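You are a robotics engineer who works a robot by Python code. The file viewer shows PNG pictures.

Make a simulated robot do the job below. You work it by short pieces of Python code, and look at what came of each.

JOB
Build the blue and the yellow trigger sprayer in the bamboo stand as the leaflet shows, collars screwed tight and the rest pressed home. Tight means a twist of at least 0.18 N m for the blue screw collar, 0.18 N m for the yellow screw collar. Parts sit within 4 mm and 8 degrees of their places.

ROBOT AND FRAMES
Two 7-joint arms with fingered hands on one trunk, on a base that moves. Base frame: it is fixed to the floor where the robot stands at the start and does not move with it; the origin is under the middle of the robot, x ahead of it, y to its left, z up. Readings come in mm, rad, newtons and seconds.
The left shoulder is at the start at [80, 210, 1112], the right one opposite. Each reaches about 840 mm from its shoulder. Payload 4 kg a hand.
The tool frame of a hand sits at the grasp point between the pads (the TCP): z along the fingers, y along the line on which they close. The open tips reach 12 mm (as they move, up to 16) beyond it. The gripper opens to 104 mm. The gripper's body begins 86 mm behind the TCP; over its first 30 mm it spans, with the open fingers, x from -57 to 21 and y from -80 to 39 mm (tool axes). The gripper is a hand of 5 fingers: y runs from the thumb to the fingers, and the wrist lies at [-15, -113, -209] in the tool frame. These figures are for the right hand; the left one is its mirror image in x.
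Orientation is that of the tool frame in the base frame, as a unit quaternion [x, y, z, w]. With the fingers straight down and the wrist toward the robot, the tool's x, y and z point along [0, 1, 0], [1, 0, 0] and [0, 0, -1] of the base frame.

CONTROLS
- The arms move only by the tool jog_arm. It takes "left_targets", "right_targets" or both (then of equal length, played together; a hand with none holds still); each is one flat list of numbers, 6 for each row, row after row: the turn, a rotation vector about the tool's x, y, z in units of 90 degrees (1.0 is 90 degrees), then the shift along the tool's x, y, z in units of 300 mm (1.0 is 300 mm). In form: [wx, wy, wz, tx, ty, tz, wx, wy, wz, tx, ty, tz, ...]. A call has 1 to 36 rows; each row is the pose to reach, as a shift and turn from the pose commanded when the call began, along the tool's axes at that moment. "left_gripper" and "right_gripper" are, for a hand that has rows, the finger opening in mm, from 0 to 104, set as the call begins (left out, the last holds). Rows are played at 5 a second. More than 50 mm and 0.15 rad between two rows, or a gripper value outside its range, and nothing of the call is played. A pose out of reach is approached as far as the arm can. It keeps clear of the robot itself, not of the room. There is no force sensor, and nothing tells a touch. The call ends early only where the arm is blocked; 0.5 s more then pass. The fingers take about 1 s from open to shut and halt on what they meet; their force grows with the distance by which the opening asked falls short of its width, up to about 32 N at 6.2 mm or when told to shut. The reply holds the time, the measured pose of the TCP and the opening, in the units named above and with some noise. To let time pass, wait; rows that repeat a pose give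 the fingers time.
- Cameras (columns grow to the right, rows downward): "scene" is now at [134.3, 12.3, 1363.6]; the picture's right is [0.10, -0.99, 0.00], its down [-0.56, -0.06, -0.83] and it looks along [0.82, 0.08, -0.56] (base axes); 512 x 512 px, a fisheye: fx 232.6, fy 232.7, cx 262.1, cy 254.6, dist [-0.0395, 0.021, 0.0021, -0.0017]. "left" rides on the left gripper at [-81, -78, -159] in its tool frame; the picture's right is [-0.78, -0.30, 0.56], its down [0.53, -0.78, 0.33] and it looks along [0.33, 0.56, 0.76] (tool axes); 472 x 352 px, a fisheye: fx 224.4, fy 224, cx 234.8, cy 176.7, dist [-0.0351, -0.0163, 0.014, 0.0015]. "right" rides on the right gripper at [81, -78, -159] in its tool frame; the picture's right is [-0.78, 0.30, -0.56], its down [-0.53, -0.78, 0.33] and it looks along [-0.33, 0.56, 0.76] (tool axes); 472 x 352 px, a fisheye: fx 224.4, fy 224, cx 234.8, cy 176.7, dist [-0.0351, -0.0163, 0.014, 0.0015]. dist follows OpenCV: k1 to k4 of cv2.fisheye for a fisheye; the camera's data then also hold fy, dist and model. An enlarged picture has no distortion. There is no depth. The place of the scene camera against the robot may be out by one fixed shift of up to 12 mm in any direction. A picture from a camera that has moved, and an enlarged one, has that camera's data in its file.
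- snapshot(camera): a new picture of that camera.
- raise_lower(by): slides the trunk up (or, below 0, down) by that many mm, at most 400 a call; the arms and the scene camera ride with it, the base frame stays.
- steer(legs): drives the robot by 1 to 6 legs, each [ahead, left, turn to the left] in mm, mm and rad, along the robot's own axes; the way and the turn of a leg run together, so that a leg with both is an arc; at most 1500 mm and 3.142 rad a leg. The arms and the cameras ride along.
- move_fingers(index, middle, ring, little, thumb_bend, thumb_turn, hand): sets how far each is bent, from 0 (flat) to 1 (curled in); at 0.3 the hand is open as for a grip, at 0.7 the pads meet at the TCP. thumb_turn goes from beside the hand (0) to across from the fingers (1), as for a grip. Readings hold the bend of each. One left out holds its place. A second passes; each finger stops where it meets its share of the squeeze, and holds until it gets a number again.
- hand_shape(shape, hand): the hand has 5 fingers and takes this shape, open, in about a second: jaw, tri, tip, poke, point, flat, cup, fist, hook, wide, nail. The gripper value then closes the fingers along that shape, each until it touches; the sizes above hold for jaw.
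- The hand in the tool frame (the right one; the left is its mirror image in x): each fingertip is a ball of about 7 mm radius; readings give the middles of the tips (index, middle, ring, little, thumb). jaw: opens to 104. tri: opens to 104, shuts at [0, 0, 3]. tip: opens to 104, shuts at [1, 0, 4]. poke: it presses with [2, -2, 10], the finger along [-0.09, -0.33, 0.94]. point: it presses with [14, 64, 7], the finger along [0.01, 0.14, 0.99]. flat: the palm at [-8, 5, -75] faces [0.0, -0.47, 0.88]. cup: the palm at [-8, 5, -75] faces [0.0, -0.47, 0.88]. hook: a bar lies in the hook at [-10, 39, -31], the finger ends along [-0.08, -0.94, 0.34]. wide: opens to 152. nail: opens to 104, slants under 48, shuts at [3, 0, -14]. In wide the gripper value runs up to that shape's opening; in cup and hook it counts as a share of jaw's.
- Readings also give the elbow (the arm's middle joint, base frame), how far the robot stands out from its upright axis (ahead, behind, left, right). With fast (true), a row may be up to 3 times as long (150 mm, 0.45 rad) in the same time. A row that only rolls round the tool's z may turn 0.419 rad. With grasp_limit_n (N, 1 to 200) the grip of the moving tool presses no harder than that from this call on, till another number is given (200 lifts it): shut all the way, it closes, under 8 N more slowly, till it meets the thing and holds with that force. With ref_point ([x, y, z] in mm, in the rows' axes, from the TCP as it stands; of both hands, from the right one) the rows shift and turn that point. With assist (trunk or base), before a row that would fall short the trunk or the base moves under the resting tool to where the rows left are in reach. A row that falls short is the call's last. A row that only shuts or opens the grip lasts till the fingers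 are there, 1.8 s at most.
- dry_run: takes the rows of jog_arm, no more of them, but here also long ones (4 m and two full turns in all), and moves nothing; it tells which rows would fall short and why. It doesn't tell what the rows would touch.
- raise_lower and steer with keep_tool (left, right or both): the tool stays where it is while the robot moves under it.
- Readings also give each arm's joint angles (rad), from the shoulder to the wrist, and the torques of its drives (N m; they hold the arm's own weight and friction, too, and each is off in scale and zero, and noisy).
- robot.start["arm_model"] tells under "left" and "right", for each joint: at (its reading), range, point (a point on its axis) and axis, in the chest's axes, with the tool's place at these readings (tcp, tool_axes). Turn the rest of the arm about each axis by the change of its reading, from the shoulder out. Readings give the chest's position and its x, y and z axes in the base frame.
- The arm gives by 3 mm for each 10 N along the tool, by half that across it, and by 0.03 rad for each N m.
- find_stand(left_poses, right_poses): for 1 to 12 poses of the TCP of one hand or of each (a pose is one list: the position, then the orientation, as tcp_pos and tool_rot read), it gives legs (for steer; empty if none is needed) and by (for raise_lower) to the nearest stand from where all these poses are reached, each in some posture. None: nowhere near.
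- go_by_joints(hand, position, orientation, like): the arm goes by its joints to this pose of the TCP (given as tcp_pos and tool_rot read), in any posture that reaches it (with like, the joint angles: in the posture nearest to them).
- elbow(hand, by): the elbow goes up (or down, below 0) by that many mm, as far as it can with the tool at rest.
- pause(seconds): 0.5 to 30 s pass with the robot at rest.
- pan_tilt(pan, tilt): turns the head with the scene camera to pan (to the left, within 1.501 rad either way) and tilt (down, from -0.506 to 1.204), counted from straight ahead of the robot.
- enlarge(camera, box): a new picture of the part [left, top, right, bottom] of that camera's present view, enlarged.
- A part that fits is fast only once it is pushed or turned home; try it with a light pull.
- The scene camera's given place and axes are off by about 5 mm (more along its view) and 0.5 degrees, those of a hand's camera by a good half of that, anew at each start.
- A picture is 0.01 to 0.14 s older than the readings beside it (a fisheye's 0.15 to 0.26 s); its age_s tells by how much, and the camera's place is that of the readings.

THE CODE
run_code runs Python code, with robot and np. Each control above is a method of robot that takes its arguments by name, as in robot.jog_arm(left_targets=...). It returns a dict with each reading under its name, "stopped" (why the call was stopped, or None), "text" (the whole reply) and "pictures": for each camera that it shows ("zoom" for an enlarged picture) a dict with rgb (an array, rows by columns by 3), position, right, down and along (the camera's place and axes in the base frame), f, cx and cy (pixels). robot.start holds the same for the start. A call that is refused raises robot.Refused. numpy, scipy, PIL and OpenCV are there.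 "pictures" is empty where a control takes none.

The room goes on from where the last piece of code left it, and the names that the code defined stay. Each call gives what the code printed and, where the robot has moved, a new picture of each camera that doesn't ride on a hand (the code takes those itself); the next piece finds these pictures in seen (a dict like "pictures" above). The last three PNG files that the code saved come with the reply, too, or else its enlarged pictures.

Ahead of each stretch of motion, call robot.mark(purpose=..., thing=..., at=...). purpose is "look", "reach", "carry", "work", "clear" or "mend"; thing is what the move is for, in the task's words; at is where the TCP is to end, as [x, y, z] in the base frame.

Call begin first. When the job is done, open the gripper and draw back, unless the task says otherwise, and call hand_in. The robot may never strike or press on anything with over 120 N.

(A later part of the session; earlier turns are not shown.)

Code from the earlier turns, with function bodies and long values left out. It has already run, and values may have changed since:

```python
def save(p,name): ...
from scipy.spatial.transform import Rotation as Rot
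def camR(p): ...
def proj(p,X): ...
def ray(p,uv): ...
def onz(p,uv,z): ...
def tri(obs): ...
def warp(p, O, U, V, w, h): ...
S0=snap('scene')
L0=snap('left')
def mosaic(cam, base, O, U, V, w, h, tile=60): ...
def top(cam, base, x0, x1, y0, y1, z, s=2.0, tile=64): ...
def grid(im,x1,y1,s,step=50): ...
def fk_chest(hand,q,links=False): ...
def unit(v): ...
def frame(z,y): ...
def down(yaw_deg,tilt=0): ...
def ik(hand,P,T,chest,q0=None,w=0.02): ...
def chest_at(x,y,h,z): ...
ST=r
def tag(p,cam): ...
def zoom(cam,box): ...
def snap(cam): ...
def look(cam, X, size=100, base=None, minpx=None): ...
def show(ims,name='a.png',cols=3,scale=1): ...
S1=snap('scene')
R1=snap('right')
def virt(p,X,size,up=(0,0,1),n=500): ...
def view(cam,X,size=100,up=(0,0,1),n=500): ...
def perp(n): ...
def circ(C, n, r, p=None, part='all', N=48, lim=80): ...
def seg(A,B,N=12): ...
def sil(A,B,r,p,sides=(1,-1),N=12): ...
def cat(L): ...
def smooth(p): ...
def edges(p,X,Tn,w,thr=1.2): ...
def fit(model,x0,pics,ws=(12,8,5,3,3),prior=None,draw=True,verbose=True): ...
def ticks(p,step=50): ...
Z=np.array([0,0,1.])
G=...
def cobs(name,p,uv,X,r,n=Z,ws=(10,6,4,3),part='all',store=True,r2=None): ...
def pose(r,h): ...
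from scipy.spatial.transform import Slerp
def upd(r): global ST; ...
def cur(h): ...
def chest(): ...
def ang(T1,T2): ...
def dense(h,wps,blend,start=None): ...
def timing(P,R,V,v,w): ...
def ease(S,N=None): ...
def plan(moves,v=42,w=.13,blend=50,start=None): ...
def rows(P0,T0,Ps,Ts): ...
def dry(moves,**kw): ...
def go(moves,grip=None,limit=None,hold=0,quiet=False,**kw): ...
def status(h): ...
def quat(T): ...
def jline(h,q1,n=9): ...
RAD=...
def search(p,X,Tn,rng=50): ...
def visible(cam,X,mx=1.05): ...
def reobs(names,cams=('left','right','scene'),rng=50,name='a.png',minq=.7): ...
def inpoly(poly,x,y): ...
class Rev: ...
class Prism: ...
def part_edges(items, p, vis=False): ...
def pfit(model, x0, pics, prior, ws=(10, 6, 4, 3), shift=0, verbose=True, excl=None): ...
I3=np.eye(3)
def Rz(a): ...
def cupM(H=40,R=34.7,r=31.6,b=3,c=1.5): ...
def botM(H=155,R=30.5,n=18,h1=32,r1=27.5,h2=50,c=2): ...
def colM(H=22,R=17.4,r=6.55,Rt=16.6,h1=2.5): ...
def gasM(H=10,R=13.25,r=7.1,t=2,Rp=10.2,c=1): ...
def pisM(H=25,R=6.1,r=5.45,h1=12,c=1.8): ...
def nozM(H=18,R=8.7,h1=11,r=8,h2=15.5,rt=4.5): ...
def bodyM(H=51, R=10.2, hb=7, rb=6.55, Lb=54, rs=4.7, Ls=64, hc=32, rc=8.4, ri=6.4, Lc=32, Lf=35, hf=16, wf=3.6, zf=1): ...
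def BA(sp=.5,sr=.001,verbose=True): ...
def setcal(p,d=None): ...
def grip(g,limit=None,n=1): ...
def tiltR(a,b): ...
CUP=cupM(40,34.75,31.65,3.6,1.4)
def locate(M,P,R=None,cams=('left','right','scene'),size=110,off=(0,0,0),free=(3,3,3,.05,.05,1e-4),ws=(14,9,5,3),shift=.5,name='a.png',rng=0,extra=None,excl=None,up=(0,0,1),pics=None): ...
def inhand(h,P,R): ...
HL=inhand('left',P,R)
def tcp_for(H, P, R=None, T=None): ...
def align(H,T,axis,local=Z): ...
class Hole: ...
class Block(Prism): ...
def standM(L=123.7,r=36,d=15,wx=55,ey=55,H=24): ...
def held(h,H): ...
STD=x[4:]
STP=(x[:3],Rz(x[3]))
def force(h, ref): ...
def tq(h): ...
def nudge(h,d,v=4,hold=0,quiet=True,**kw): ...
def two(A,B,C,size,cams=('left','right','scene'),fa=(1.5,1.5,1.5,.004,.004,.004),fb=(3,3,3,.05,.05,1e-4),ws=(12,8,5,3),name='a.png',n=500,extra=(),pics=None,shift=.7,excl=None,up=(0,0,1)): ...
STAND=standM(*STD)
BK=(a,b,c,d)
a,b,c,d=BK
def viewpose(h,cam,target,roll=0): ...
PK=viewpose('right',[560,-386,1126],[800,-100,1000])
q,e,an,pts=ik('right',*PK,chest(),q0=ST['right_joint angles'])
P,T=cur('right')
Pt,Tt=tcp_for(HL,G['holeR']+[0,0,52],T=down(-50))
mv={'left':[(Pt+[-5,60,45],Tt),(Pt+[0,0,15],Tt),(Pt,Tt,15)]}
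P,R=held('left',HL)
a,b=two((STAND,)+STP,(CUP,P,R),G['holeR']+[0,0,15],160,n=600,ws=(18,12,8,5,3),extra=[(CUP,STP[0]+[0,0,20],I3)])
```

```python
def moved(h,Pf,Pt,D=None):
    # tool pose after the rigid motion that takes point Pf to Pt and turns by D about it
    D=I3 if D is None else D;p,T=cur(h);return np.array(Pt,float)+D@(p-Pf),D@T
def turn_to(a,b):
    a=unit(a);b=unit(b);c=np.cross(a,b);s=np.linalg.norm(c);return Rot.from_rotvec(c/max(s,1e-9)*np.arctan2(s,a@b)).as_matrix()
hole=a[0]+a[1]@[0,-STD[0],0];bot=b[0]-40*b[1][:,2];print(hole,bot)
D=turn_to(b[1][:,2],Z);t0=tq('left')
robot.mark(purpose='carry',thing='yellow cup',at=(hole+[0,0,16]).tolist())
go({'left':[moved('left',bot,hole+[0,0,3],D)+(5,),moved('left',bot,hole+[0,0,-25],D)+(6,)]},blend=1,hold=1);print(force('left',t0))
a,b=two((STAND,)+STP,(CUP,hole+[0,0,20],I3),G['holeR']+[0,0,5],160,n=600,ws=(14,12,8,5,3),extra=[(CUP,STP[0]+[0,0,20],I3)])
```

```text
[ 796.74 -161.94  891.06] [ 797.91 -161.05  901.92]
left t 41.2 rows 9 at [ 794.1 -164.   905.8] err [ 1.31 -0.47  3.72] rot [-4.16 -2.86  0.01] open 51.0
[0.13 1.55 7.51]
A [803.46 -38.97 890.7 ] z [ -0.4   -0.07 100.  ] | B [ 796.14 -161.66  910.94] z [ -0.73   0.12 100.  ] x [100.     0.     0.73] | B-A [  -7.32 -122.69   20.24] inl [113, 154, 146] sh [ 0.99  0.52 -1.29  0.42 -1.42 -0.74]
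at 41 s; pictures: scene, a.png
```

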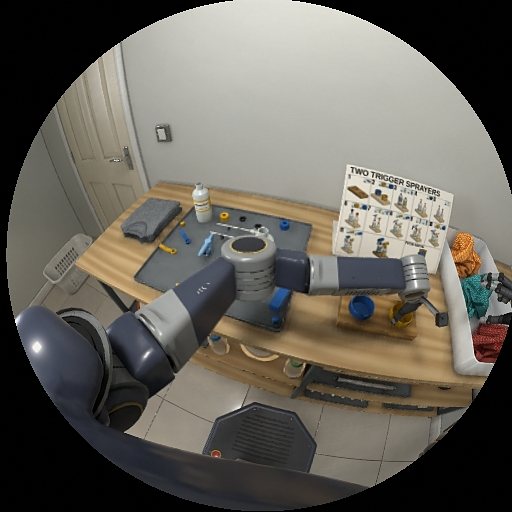

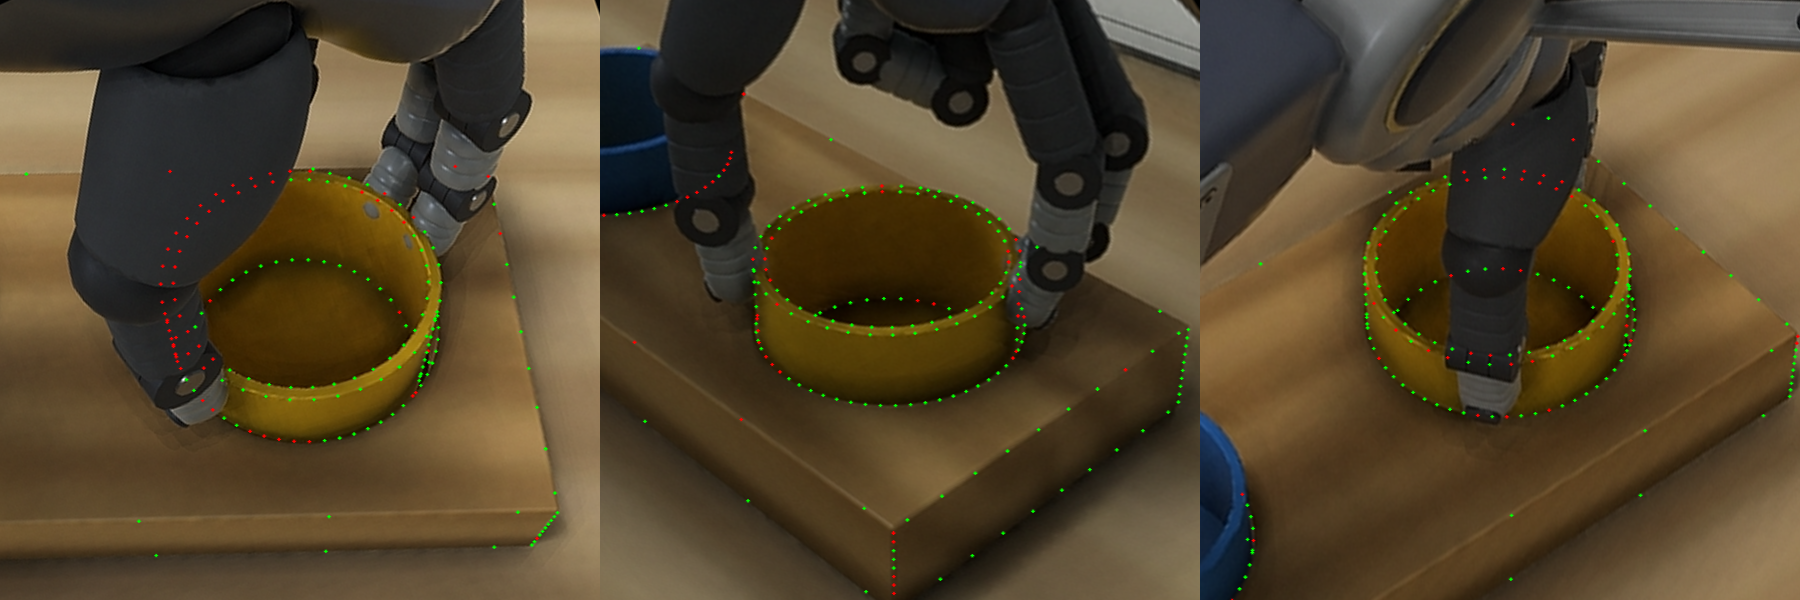

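```python
BOTTLE=botM(154.5,31.1,18.9,30.9,28,43.3,1.9)
def mid(T1,T2,t=.5): return Slerp([0,1],Rot.from_matrix([T1,T2]))(t).as_matrix()
robot.mark(purpose='clear',thing='yellow cup',at=[794,-164,960])
grip({'left':88})
P,T=cur('left');X=G['yneck']
robot.mark(purpose='reach',thing='yellow bottle',at=(X-[0,0,8]).tolist())
mv={'left':[(P+[0,0,75],T),([820,80,1085],down(-30)),(X+[-60,-40,45],down(18)),(X+[0,0,25],down(24),20)]}
dry(mv);go(mv);status('left')
P,R=locate(BOTTLE,X,off=(0,0,-25),size=100,free=(3,3,3,1e-4,1e-4,1e-4),shift=.8);inhand('left',P,R)
```

```text
left t 42.7 open 90.4 tips [[-8.8, 50.7, 5.0], [8.4, 51.1, 3.9], [25.5, -7.7, -56.4], [36.9, -8.1, -63.5], [-0.3, -51.7, 3.2]] at [794.5, -164.4, 900.5]
24 rows: every row is in reach
left fingertips at the last pose, as now bent (base frame): [[1134.0, 553.0, 1044.0], [1127.0, 569.0, 1045.0], [1067.0, 561.0, 1105.0], [1061.0, 571.0, 1112.0], [1036.0, 519.0, 1046.0]]
left t 49.0 rows 24 at [1084.6  541.4 1048.4] err [-1.1   1.61 -0.14] rot [-3.35  2.18  1.43] open 89.5
left tri open 89.5 bend [0.36, 0.36, 0.95, 0.96, 0.36, 0.98] 
 tips [[-8.8, 50.7, 5.0], [8.4, 51.1, 3.9], [25.5, -7.7, -56.4], [35.8, -8.2, -61.4], [-0.3, -51.7, 3.2]] 
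 q [0.525, 1.616, -1.065, 0.377, 0.932, -1.171, 0.297] tq [0.9, 19.44, 0.93, 3.3, -0.23, 0.59, 0.11] elbow [678.7, 485.0, 1187.9] chest [337.0, 125.9, 1182.0]
loc [1084.44  539.19 1023.22] sd [0.52 0.51 0.37] zaxis [ -0.   0. 100.] xaxis [100.   0.   0.] inl [171, 103, 136] sh [ 0.66  1.39 -1.66 -0.62  0.64 -1.29]
 in hand [-1.9  -0.96 25.18] z [  -0.22   -0.34 -100.  ] x [-40.8   91.3   -0.22]
at 49 s; pictures: scene, a.png
```

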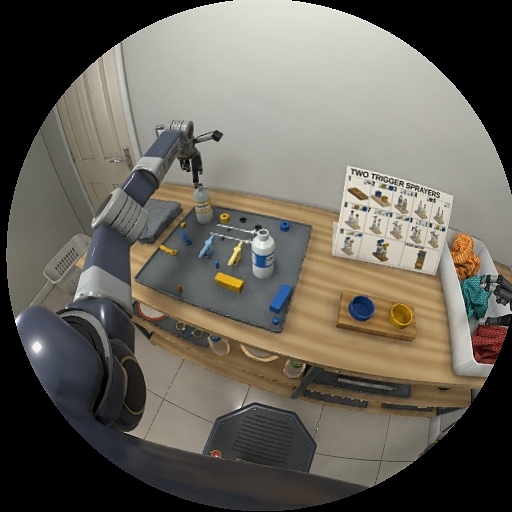

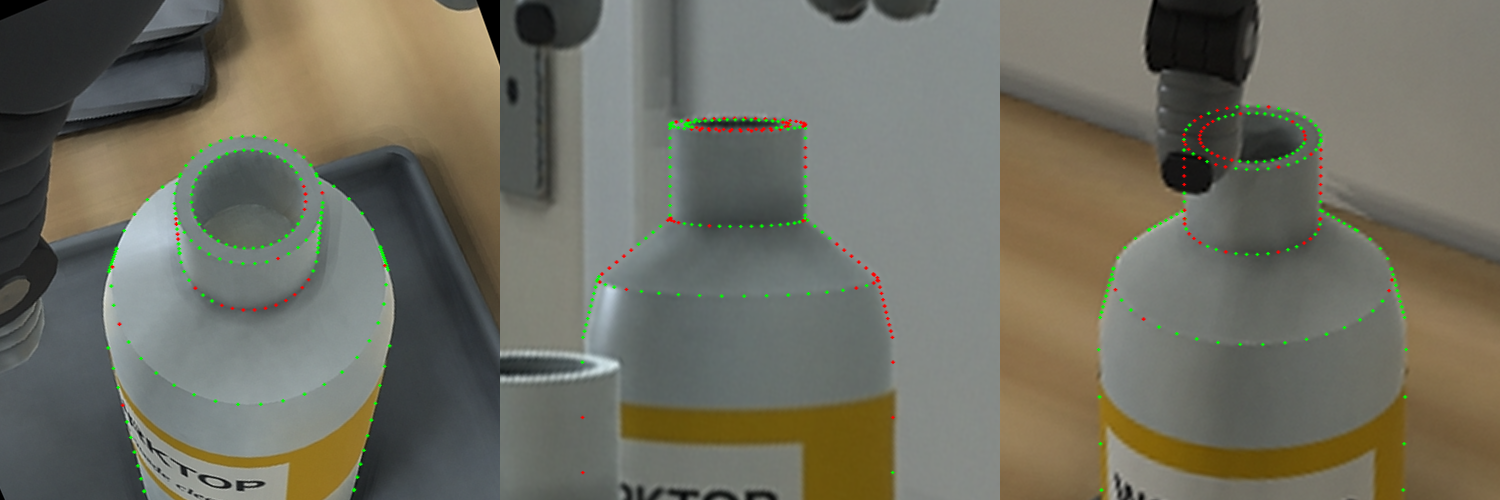

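```python
G['bc2']=STP[0]+[0,0,20];G['yc2']=G['holeR']+[0,0,20];RAD['bc2']=RAD['yc2']=(31.65,34.75)
reobs(['bc2','yc2','bneck','yneck','bcol','g2','g1','ycol','btrig','ytrig'],minq=.7,name='c.png',rng=30)
BA()
```

```text
bc2 right [234.2 254.5] [31.73 35.03] 0.46 0.96
bc2 scene [253.1 253.4] [31.68 34.76] 0.13 1.00
yc2 right [239.  252.4] [31.8  34.99] 0.37 0.98
yc2 scene [245.8 251.3] [31.67 34.75] 0.13 1.00
bneck right [232.  247.8] [10.03 13.72] 0.98 0.77
bneck scene [251.9 247. ] [10.4  13.56] 0.18 0.99
yneck left [247.6 267.5] [10.47 13.49] 0.10 0.93
yneck right [236.1 246.9] [ 9.86 13.3 ] 1.19 0.42
yneck scene [254.  246.8] [10.22 13.34] 0.63 0.56
bcol right [239.8 243.5] [6.06] 0.71 0.71
bcol scene [252.4 246.1] [6.5] 0.46 0.92
g2 left [268.3 245.7] [13.18  7.12] 0.27 0.82
g2 right [237.5 244.9] [13.56  6.38] 0.79 0.70
g2 scene [252.7 246.6] [13.3   7.17] 0.86 0.71
g1 left [261.1 266.1] [13.27  7.14] 0.44 0.89
g1 right [237.4 244.8] [13.42  6.36] 0.70 0.75
g1 scene [252.5 246.5] [13.22  7.13] 0.83 0.76
ycol left [263.7 263.8] [6.55] 0.17 1.00
ycol right [238. 245.] [6.39] 1.02 0.67
ycol scene [252.7 246.4] [6.57] 0.40 0.81
btrig left [232.7 252. ] [6.91] 0.12 1.00
btrig right [234.5 247.6] [6.5] 0.90 0.69
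btrig scene [252.6 246.7] [6.81] 0.33 1.00
ytrig right [230.9 248.2] [6.44] 0.77 0.75
ytrig scene [252.9 247. ] [6.84] 0.39 1.00
left [ 0.31  1.78 -4.92] [-2.3  -3.83  1.86] sd [0.7  0.79 0.97] [0.92 1.02 0.92]
right [-4.91  0.55  3.12] [-2.61  0.18  1.06] sd [0.98 0.58 0.88] [0.9  0.83 0.89]
scene [-0.98  3.4   3.67] [-5.6   3.89 -1.79] sd [0.77 0.89 1.11] [0.92 1.   0.92]
('left', 1) [ 0.09  0.42 -0.32] [-1.38  0.24  0.99]
('left', 5) [ 0.1  -0.27  0.28] [ 0.18 -0.44  0.32]
('left', 6) [ 1.06  0.52 -0.44] [0.13 1.26 0.17]
('left', 8) [-0.45 -0.06  0.51] [ 0.08 -0.61  0.88]
('left', 21) [-0.79 -0.55 -0.06] [ 0.85 -0.69 -2.23]
('right', 1) [0.17 0.02 0.19] [-0.38  1.37  0.44]
('right', 5) [0.68 0.05 1.49] [0.13 0.2  0.44]
('right', 6) [-0.12 -0.48 -0.51] [ 0.44 -0.9  -0.86]
('right', 8) [-0.69  0.36 -1.43] [ 0.56 -0.56  0.03]
('right', 21) [-0.23  0.08  0.28] [-0.91 -0.1   0.01]
('scene', 1) [ 0.19 -0.22 -0.12] [1.   0.63 0.84]
('scene', 5) [0.07 0.08 0.03] [-0.23 -0.18 -0.22]
('scene', 6) [-0.13  0.02  0.16] [-0.24 -0.12 -0.4 ]
('scene', 8) [ 0.03  0.   -0.15] [-0.39 -0.09 -0.08]
('scene', 21) [-0.16  0.14  0.1 ] [-0.26 -0.16 -0.17]
bc2 [802.35 -39.7  907.51  31.54] [0.62 0.7  0.85] [0.01 0.02]
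bcol [1104.03  228.95  886.79    6.52] [0.77 0.64 1.  ] [0.25 0.01 0.13 0.07 0.06 0.05 0.03 0.08 0.03 0.15 0.02]
bcup [1013.61  218.21  904.74   31.59] [0.73 0.6  1.01] [0.12 0.04 0.02 0.02 0.09 0.03 0.07]
bneck [ 890.58  256.13 1019.92   10.41] [0.63 0.53 1.03] [0.06 0.04 0.04 0.02 0.01 0.03 0.02]
btrig [945.78 540.45 871.21   6.89] [0.66 0.55 1.07] [0.02 0.11 0.01 0.04 0.06 0.06 0.05 0.07 0.04 0.01 0.04]
g1 [1106.47  388.9   874.61   13.28] [0.75 0.62 1.05] [0.03 0.09 0.04 0.02 0.03 0.05 0.02 0.02 0.06 0.04 0.02]
g2 [1076.95  320.95  874.54   13.28] [0.74 0.61 1.03] [0.02 0.04 0.08 0.01 0.02 0.04 0.09 0.07 0.04 0.02]
holeL [804.03 -40.23 887.2   35.92] [0.77 0.67 0.98] [0.04 0.02 0.06 0.07 0.05]
holeR [ 796.53 -164.22  886.96   35.9 ] [0.85 0.93 1.51] [0.1  0.04 0.02 0.03 0.02]
yc2 [ 795.99 -162.44  907.73   31.59] [0.71 0.79 0.82] [0. 0.]
ycol [1095.49  457.9   886.66    6.57] [0.74 0.61 1.07] [0.06 0.01 0.02 0.04 0.05 0.06 0.02 0.   0.01 0.03 0.03 0.01]
ycup [800.94 558.   904.14  31.59] [0.61 0.54 1.11] [0.11 0.03 0.06 0.03 0.06]
yneck [1085.89  537.78 1019.99   10.38] [0.71 0.61 1.14] [0.08 0.02 0.03 0.05 0.07 0.02 0.04]
ytrig [886.77 568.38 870.94   6.88] [0.64 0.54 1.08] [0.05 0.07 0.06 0.06 0.04 0.02 0.08 0.08 0.02 0.16 0.02]
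at 49 s; pictures: c.png
```

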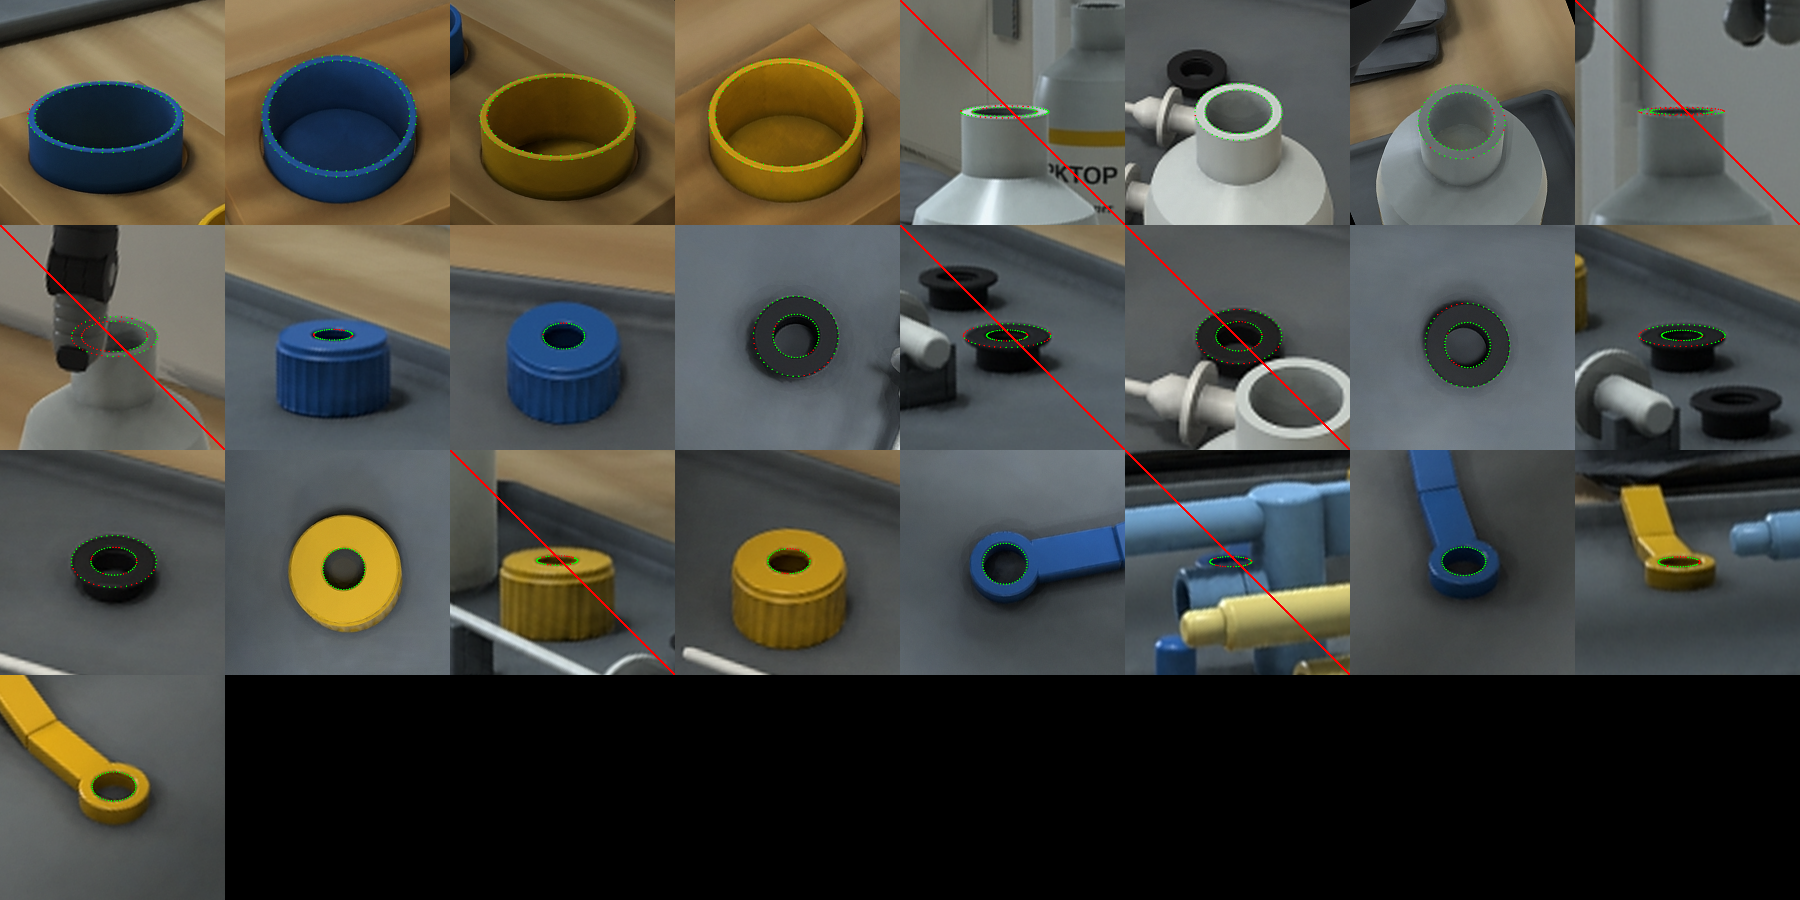

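```python
STP=(G['holeL'].copy(),STP[1]);MAT=865.0
X=G['yneck']
go({'left':[(X+[0,0,-7],down(24),10)]},grip={'left':52},limit=200)
grip({'left':0})
P,R=locate(BOTTLE,X,off=(0,0,-60),size=190,shift=.8);HL=inhand('left',P,R)
```

```text
left t 50.5 rows 5 at [1084.9  537.5 1014.3] err [-0.99 -0.28  1.31] rot [-1.59 -6.12  1.43] open 50.0
left t 52.2 open 18.9 tips [[-9.2, 15.8, 3.5], [8.7, 14.4, 3.8], [25.8, -6.2, -56.6], [36.0, -8.6, -63.5], [0.2, -16.2, 2.8]] at [1085.0, 537.4, 1014.1]
loc [1083.33  535.98 1020.06] sd [0.55 0.56 0.43] zaxis [-2.12 -1.5  99.97] xaxis [99.98 -0.02  2.12] inl [171, 115, 174] sh [-0.07  0.83 -0.63 -0.61  0.43 -0.42]
 in hand [-0.64 -2.08 -5.97] z [ -0.9   -2.05 -99.97] x [-40.82  91.28  -1.51]
at 52 s; pictures: scene, a.png
```

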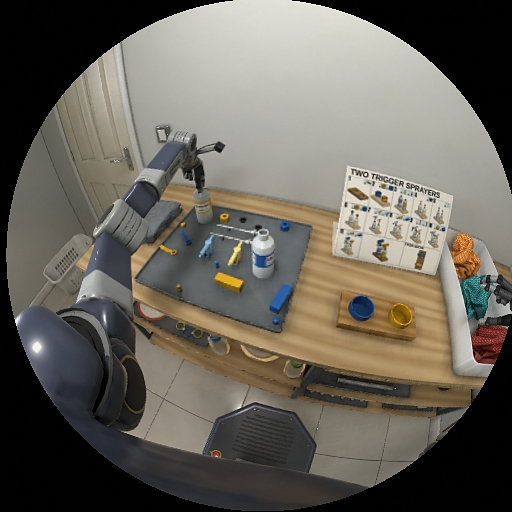

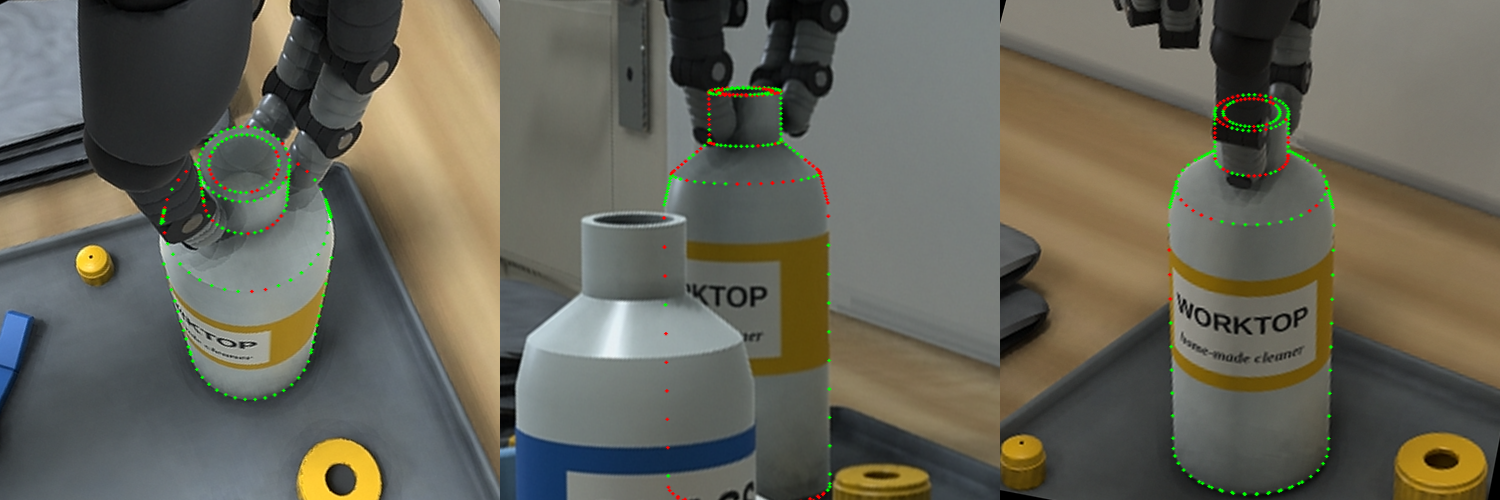

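```python
def bot_at(H,bottom,T): # tool pose that puts the bottle's foot at bottom
    T=align(H,T,Z);return tcp_for(H,np.array(bottom)+[0,0,154.5],T=T)
P,T=cur('left');Pt,Tt=bot_at(HL,G['yc2']+[0,0,12],down(-50))
robot.mark(purpose='carry',thing='yellow bottle',at=(Pt-[0,0,48]).tolist())
mv={'left':[(P+[-8,-2,72],T,25),([900,480,1095],down(10)),([765,290,1095],down(-20)),([775,-40,1092],down(-45)),(Pt+[0,0,14],Tt),(Pt,Tt,10)]}
dry(mv,v=38);go(mv,v=38,blend=60);status('left')
P,R=held('left',HL)
a,b=two((CUP,G['yc2'],I3),(BOTTLE,P,R),G['yc2']+[0,0,70],240,n=600,ws=(18,12,8,5,3),extra=[(STAND,)+STP],fa=(1.5,1.5,1.5,.003,.003,1e-4));print('foot',b[0]-154.5*b[1][:,2])
```

```text
28 rows: every row is in reach
left fingertips at the last pose, as now bent (base frame): [[800.0, -181.0, 1062.0], [814.0, -170.0, 1062.0], [813.0, -143.0, 1123.0], [821.0, -136.0, 1130.0], [787.0, -151.0, 1064.0]]
left t 59.0 rows 28 at [ 796.8 -162.7 1066.3] err [-0.89  0.86 -1.91] rot [4.58 4.36 4.17] open 7.3
left tri open 7.3 bend [0.71, 0.74, 1.0, 1.0, 0.68, 1.0] 
 tips [[-9.0, 5.4, 2.0], [9.5, -1.0, -2.8], [26.0, -4.6, -66.4], [36.7, -4.9, -70.2], [-0.9, -2.0, -0.8]] 
 q [-0.407, 1.616, -1.239, 0.932, 1.119, -1.309, 0.501] tq [0.23, 17.93, 3.28, 1.48, -0.3, 0.52, 0.04] elbow [703.2, 220.4, 1189.7] chest [335.8, 124.5, 1181.5]
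A [ 795.34 -165.04  909.42] z [ -0.02   0.   100.  ] | B [ 796.66 -157.35 1071.99] z [ 6.2   0.91 99.8 ] x [ 27.81 -96.05  -0.85] | B-A [  1.32   7.68 162.57] inl [80, 134, 140] sh [ 2.07  1.13  0.22 -1.1  -2.03  0.75]
foot [ 787.08 -158.76  917.79]
at 60 s; pictures: scene, a.png
```

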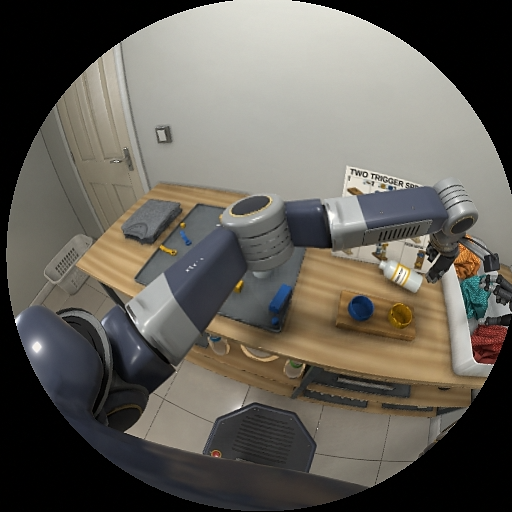

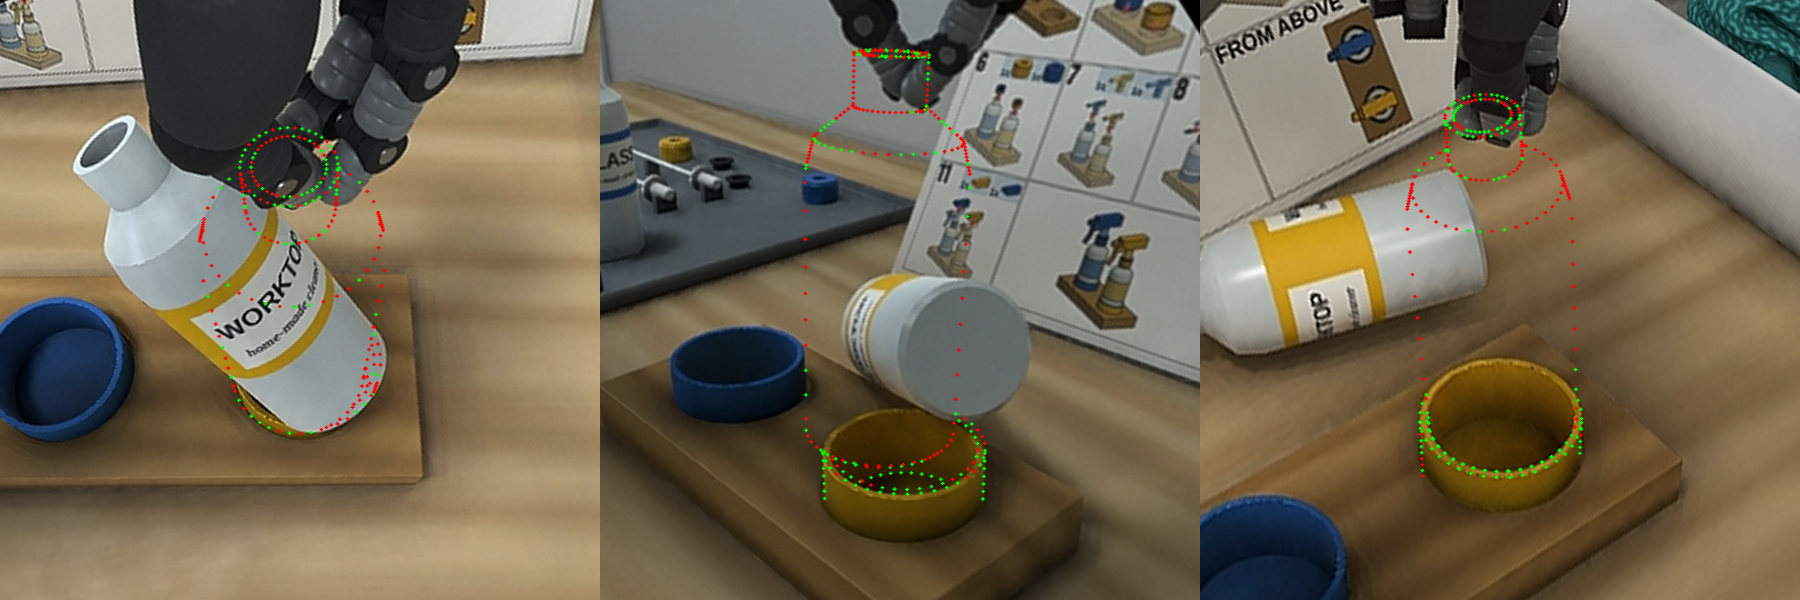

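```python
r=upd(robot.pause(seconds=1.5));print(r['t'])
S=snap('scene');show([snap('left'),snap('right')],'a.png')
show([ticks(view(c,[900,-80,900],420,n=650)) for c in('left','right','scene')],'b.png')
```

```text
61.7
at 62 s; pictures: scene, a.png, b.png
```

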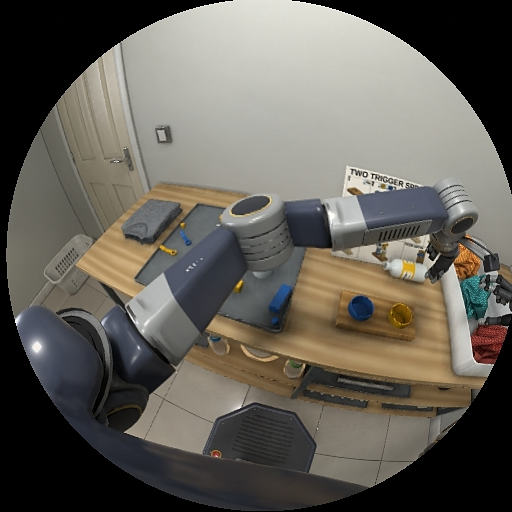

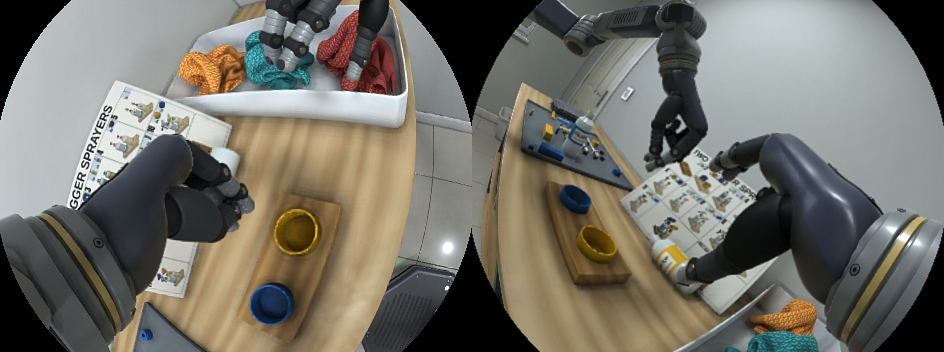

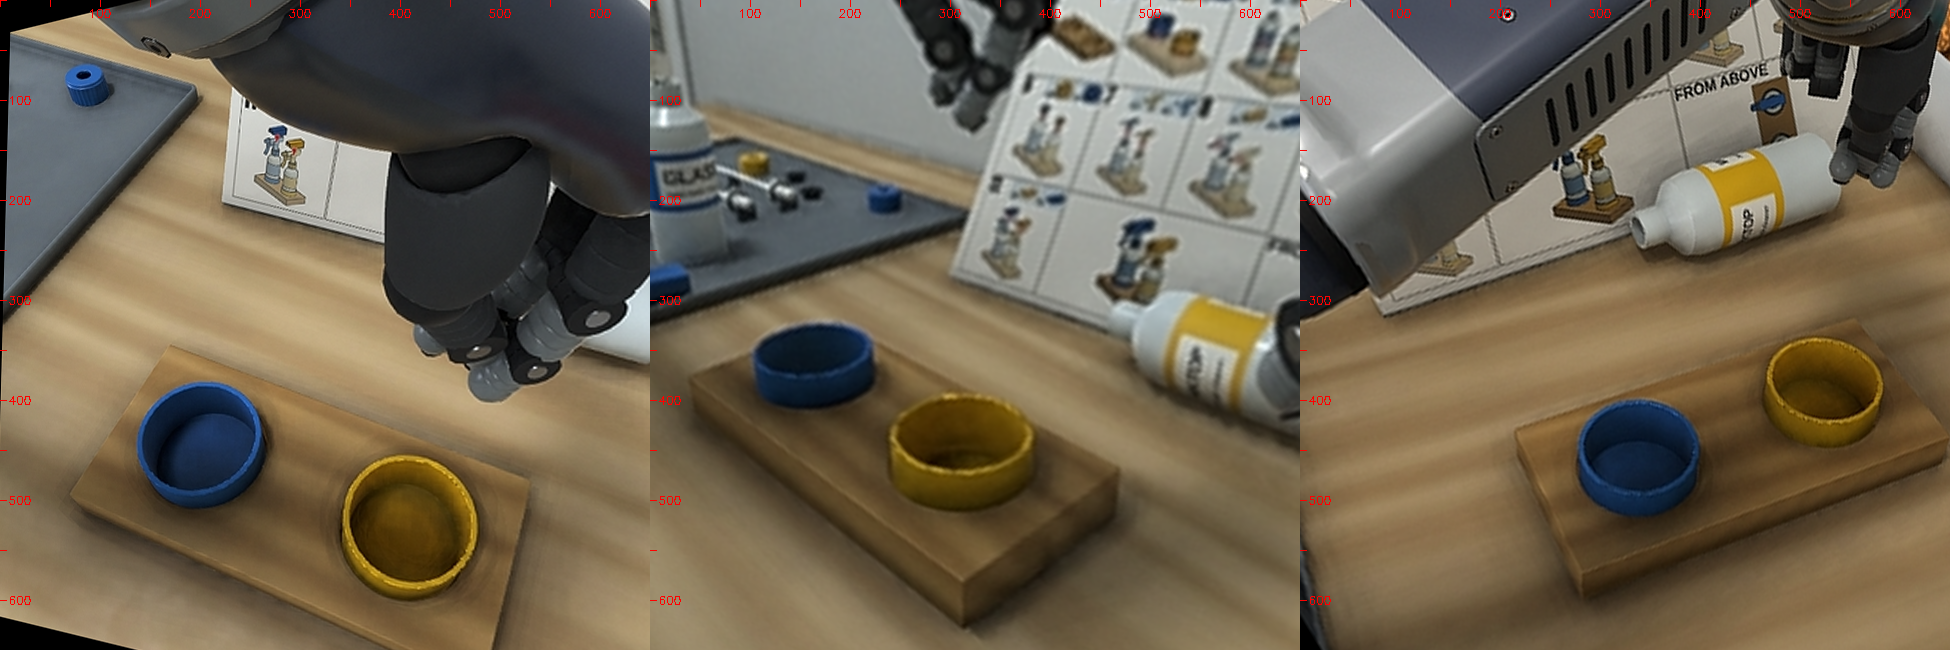

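```python
v=view('scene',[900,-80,900],420,n=650);A=onz(v,(338,232),860+31);B=onz(v,(530,165),891);print(A,B)
def axisR(z,x=None):
    z=unit(z);a=perp(z)[0] if x is None else unit(np.array(x,float)-z*(z@np.array(x,float)));return np.c_[a,np.cross(z,a),z]
P,R=locate(BOTTLE,A,axisR(A-B),cams=('right','scene'),off=(0,0,-75),size=230,free=(8,8,2,.1,.1,1e-4),ws=(20,14,9,5,3))
r=upd(robot.pause(seconds=2))
P,R=locate(BOTTLE,P,R,cams=('right','scene'),off=(0,0,-75),size=230,free=(8,8,2,.1,.1,1e-4),ws=(20,14,9,5,3),name='b.png');YB=(P,R)
```

```text
[ 986.35 -134.65  891.  ] [ 989.4  -301.94  891.  ]
loc [ 987.4  -135.5   890.91] sd [0.54 0.39 0.48] zaxis [  0.55 100.     0.26] xaxis [  -0.      0.26 -100.  ] inl [151, 207] sh [-0.11  0.27 -0.09 -0.29]
loc [ 987.43 -135.5   890.87] sd [0.55 0.39 0.48] zaxis [  0.57 100.     0.21] xaxis [  -0.      0.21 -100.  ] inl [153, 208] sh [-0.12  0.27 -0.08 -0.29]
at 64 s; pictures: scene, a.png, b.png
```

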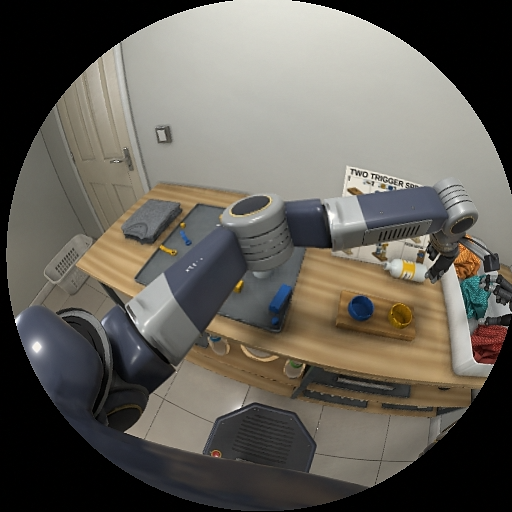

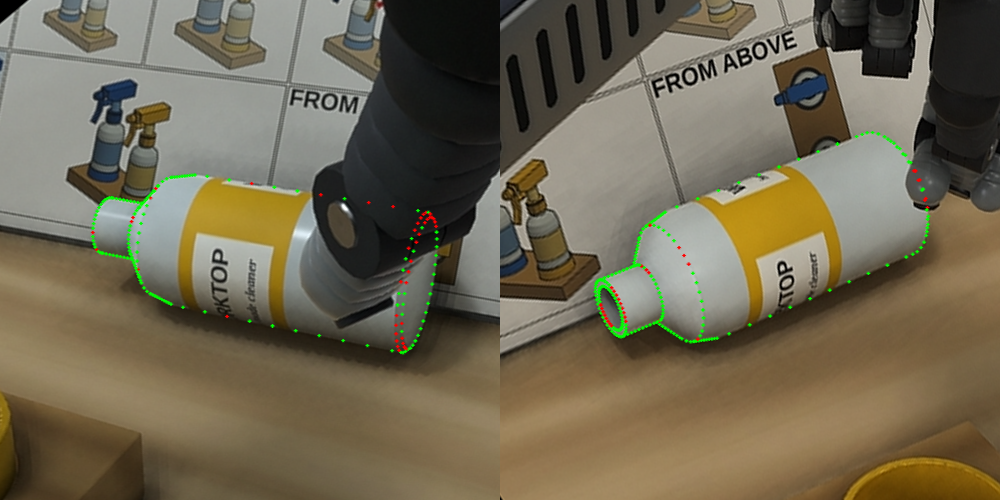

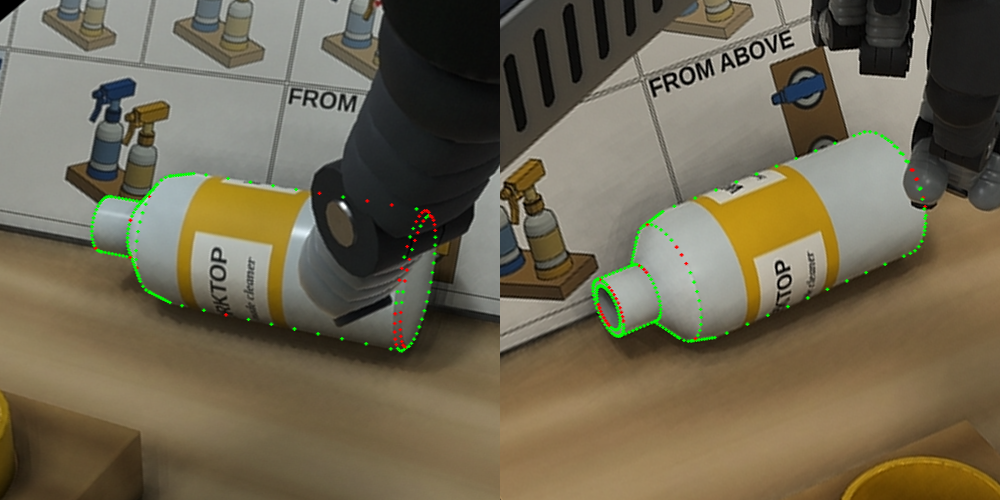

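```python
vs=[view('scene',[1030,-150,900],480,n=700),virt(setcal(R1),[1030,-150,900],480,n=700),virt(setcal(S1),[1100,-150,1050],480,n=700),view('right',[1030,-150,950],480,n=700)]
show([ticks(v) for v in vs],'a.png',2)
```

```text
at 64 s; pictures: a.png
```

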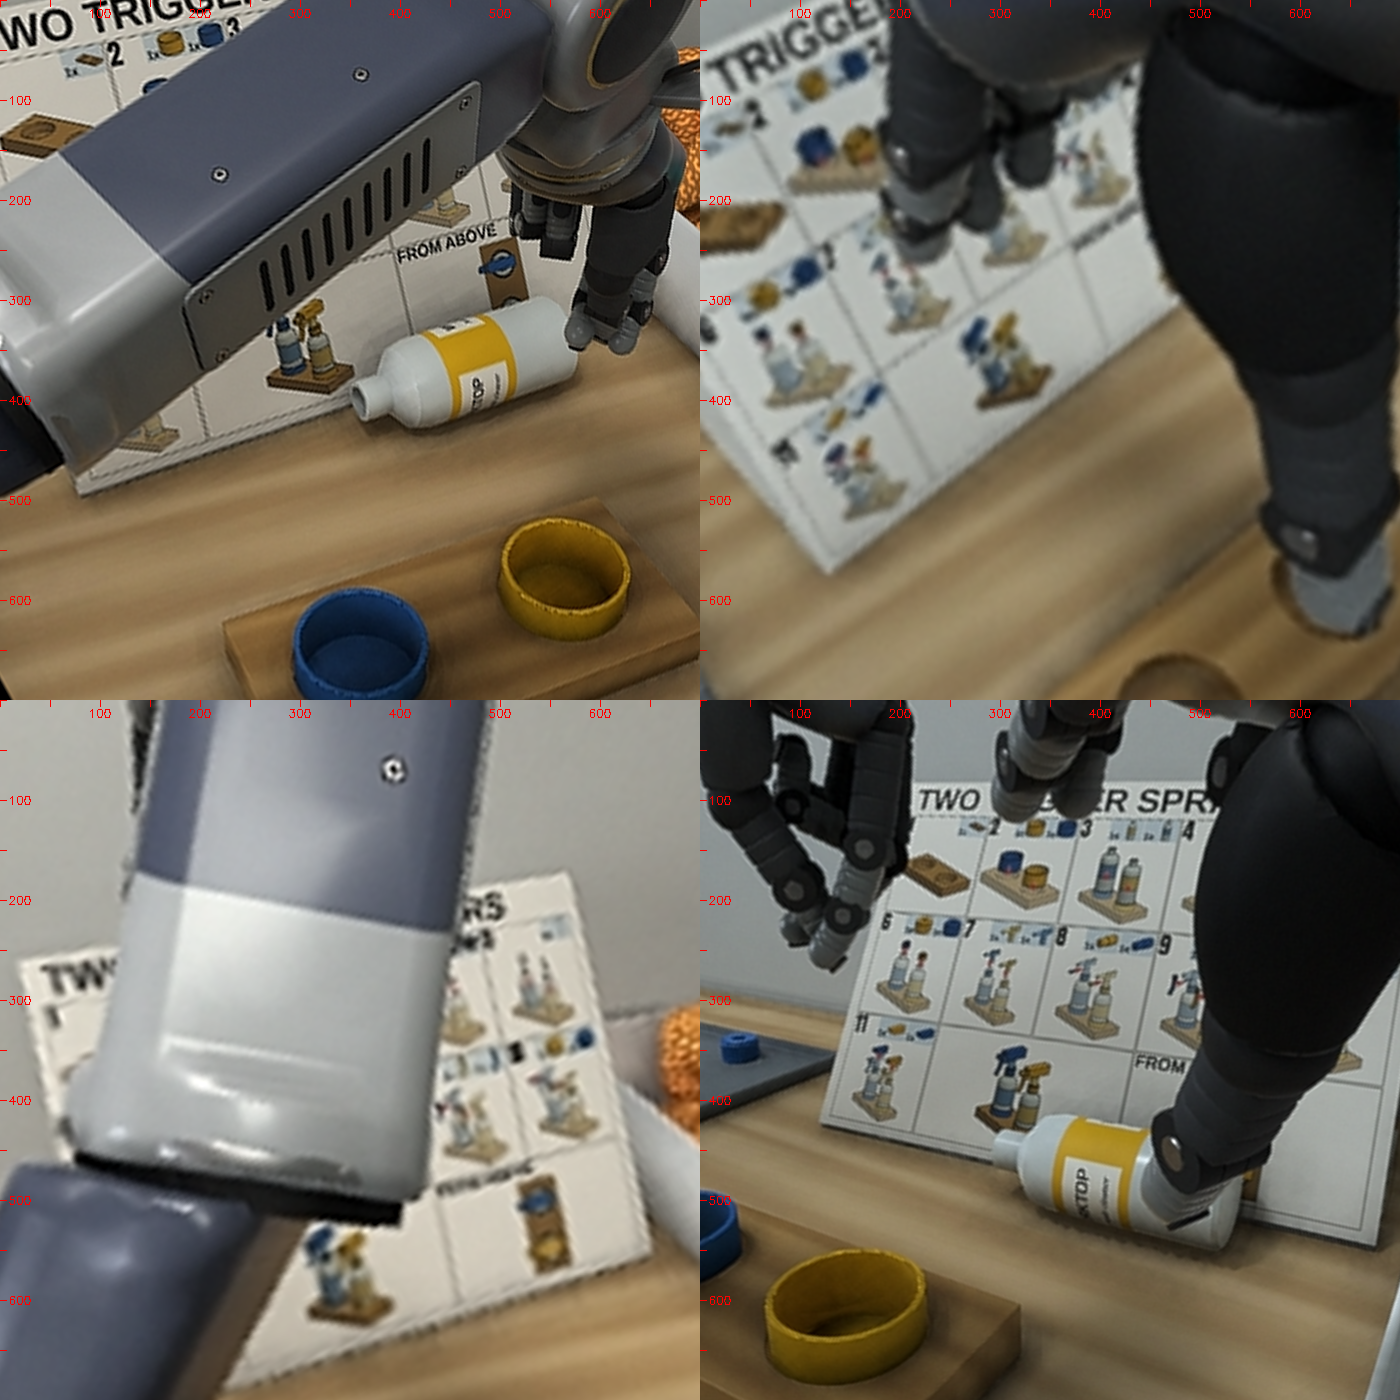

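```python
BL,e=tri([(vs[0],(80,494)),(vs[1],(129,573)),(vs[3],(120,425))]);print(BL,e)
BR,e=tri([(vs[2],(651,553)),(vs[3],(677,544))]);print(BR,e)
M,e=tri([(vs[0],(394,252)),(vs[3],(434,351))]);print(M,e)
n=unit(np.cross(BR-BL,M-BL));n*=-np.sign(n[0]);print(n,'gap',(YB[0]-BL)@n-31.1,(YB[0]-154*YB[1][:,2]-BL)@n-31.1)
def shake(h,az,pitch=0):
    a=np.radians(az);d=np.array([np.cos(a),np.sin(a),0]);y=np.cross(d,Z)*(1 if h=='right' else -1);t=np.radians(pitch)
    return frame(d*np.cos(t)-Z*np.sin(t),y)
q=np.array(ST['right_joint angles'])
for nme,P,T in[('pre',[940,-192,975],down(0,33)),('grasp',[987,-192,891],down(0,33)),('up',[900,-192,1030],down(0,33))]+[('s%d'%az,[796,-162,z],shake('right',az)) for az in(35,50,65) for z in(1020,968)]:
    q,e,an,pts=ik('right',P,T,chest(),q0=q);print(nme,q,round(e,1),round(an,2),pts[3].round(),pts[5].round())
```

```text
[1016.51   49.99  862.03] [1.7, 0.5, 1.2]
[1021.09 -371.13  862.56] [0.3, 0.3]
[1060.15 -200.27  947.16] [0.2, 0.2]
[-0.9  -0.01  0.43] gap 9.341562024271774 11.425716226067124
pre [ 0.66  0.49 -0.47  1.72  0.42 -0.94 -0.15] 0.0 0.0 [ 493. -178.  908.] [ 731. -207. 1089.]
grasp [ 0.6   0.48 -0.5   1.41  0.45 -0.63 -0.23] 0.0 0.0 [ 496. -173.  907.] [ 778. -207. 1005.]
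up [ 0.74  0.55 -0.49  1.91  0.45 -1.15 -0.07] 0.0 0.0 [ 496. -196.  915.] [ 691. -207. 1144.]
s35 [ 0.93 -0.27 -0.34  2.13  1.1  -0.7   0.48] 0.0 0.0 [342. -12. 897.] [ 559. -189. 1005.]
s35 [ 0.9  -0.33 -0.29  1.99  1.35 -0.66  0.16] 0.0 0.0 [331.   0. 903.] [ 559. -189.  953.]
s50 [ 0.9  -0.07 -0.19  1.99  1.33 -1.03  0.41] 0.0 0.0 [376. -59. 883.] [ 575. -249. 1005.]
s50 [ 0.88 -0.13 -0.16  1.86  1.45 -1.01  0.19] 0.0 0.0 [365. -44. 886.] [ 575. -249.  953.]
s65 [ 0.95  0.14 -0.2   1.8   1.49 -1.3   0.37] 0.0 0.0 [ 411. -110.  881.] [ 605. -304. 1005.]
s65 [ 0.95  0.08 -0.19  1.68  1.53 -1.29  0.18] 0.0 0.0 [401. -94. 880.] [ 605. -304.  953.]
at 64 s; pictures: none, as the robot has not moved
```

```python
robot.mark(purpose='reach',thing='blue bottle',at=(G['bneck']-[0,0,48]).tolist())
go({'left':[([850,120,1085],down(-52)),(G['bneck']+[0,0,35],down(-55))]},grip={'left':90})
robot.mark(purpose='mend',thing='yellow bottle',at=[987,-200,891])
Pb,Rb=YB;C=Pb-Rb[:,2]*(154.5-90);Tg=down(-0.3,25)
mv={'right':[([850,-240,1040],mid(cur('right')[1],Tg,.7)),(C-Tg[:,2]*90,Tg),(C-Tg[:,2]*45,Tg,15)]}
dry(mv);go(mv,grip={'right':76});status('right')
P,R=locate(BOTTLE,Pb,Rb,off=(0,0,-70),size=200,free=(3,3,2,.02,.02,1e-4),shift=.8);inhand('right',P-R[:,2]*64.5,R)
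```

```text
left t 67.0 rows 12 at [ 893.6  255.7 1053.1] err [ 3.02 -0.43 -1.82] rot [-0.6   1.91 -1.52] open 88.5
12 rows: every row is in reach
right fingertips at the last pose, as now bent (base frame): [[1017.0, -191.0, 949.0], [1017.0, -207.0, 949.0], [938.0, -224.0, 979.0], [934.0, -235.0, 984.0], [920.0, -199.0, 905.0]]
right t 70.4 rows 12 at [ 968.  -199.5  930.9] err [-0.04  0.4  -0.62] rot [-5.51  6.06  4.01] open 73.9
right tri open 73.9 bend [0.41, 0.41, 0.95, 0.96, 0.43, 0.99] 
 tips [[8.9, 45.3, 4.7], [-8.6, 45.1, 3.6], [-25.6, -6.4, -55.4], [-36.4, -8.3, -62.3], [0.0, -46.1, 3.0]] 
 q [0.775, 0.649, -0.728, 1.524, 0.459, -0.916, -0.009] tq [-0.24, 11.8, 2.75, 5.74, 0.13, 1.2, 0.16] elbow [508.2, -223.2, 934.1] chest [337.8, 126.5, 1182.3]
loc [ 986.84 -135.1   892.35] sd [0.47 0.48 0.48] zaxis [  0.59 100.     0.1 ] xaxis [  -0.     0.1 -100. ] inl [195, 184, 197] sh [ 0.11 -0.91 -0.61  0.16  0.15  0.49]
 in hand [ 0.14  0.67 42.79] z [100.    0.7  -0.4] x [  0.65 -41.71  90.88]
at 70 s; pictures: scene, a.png
```

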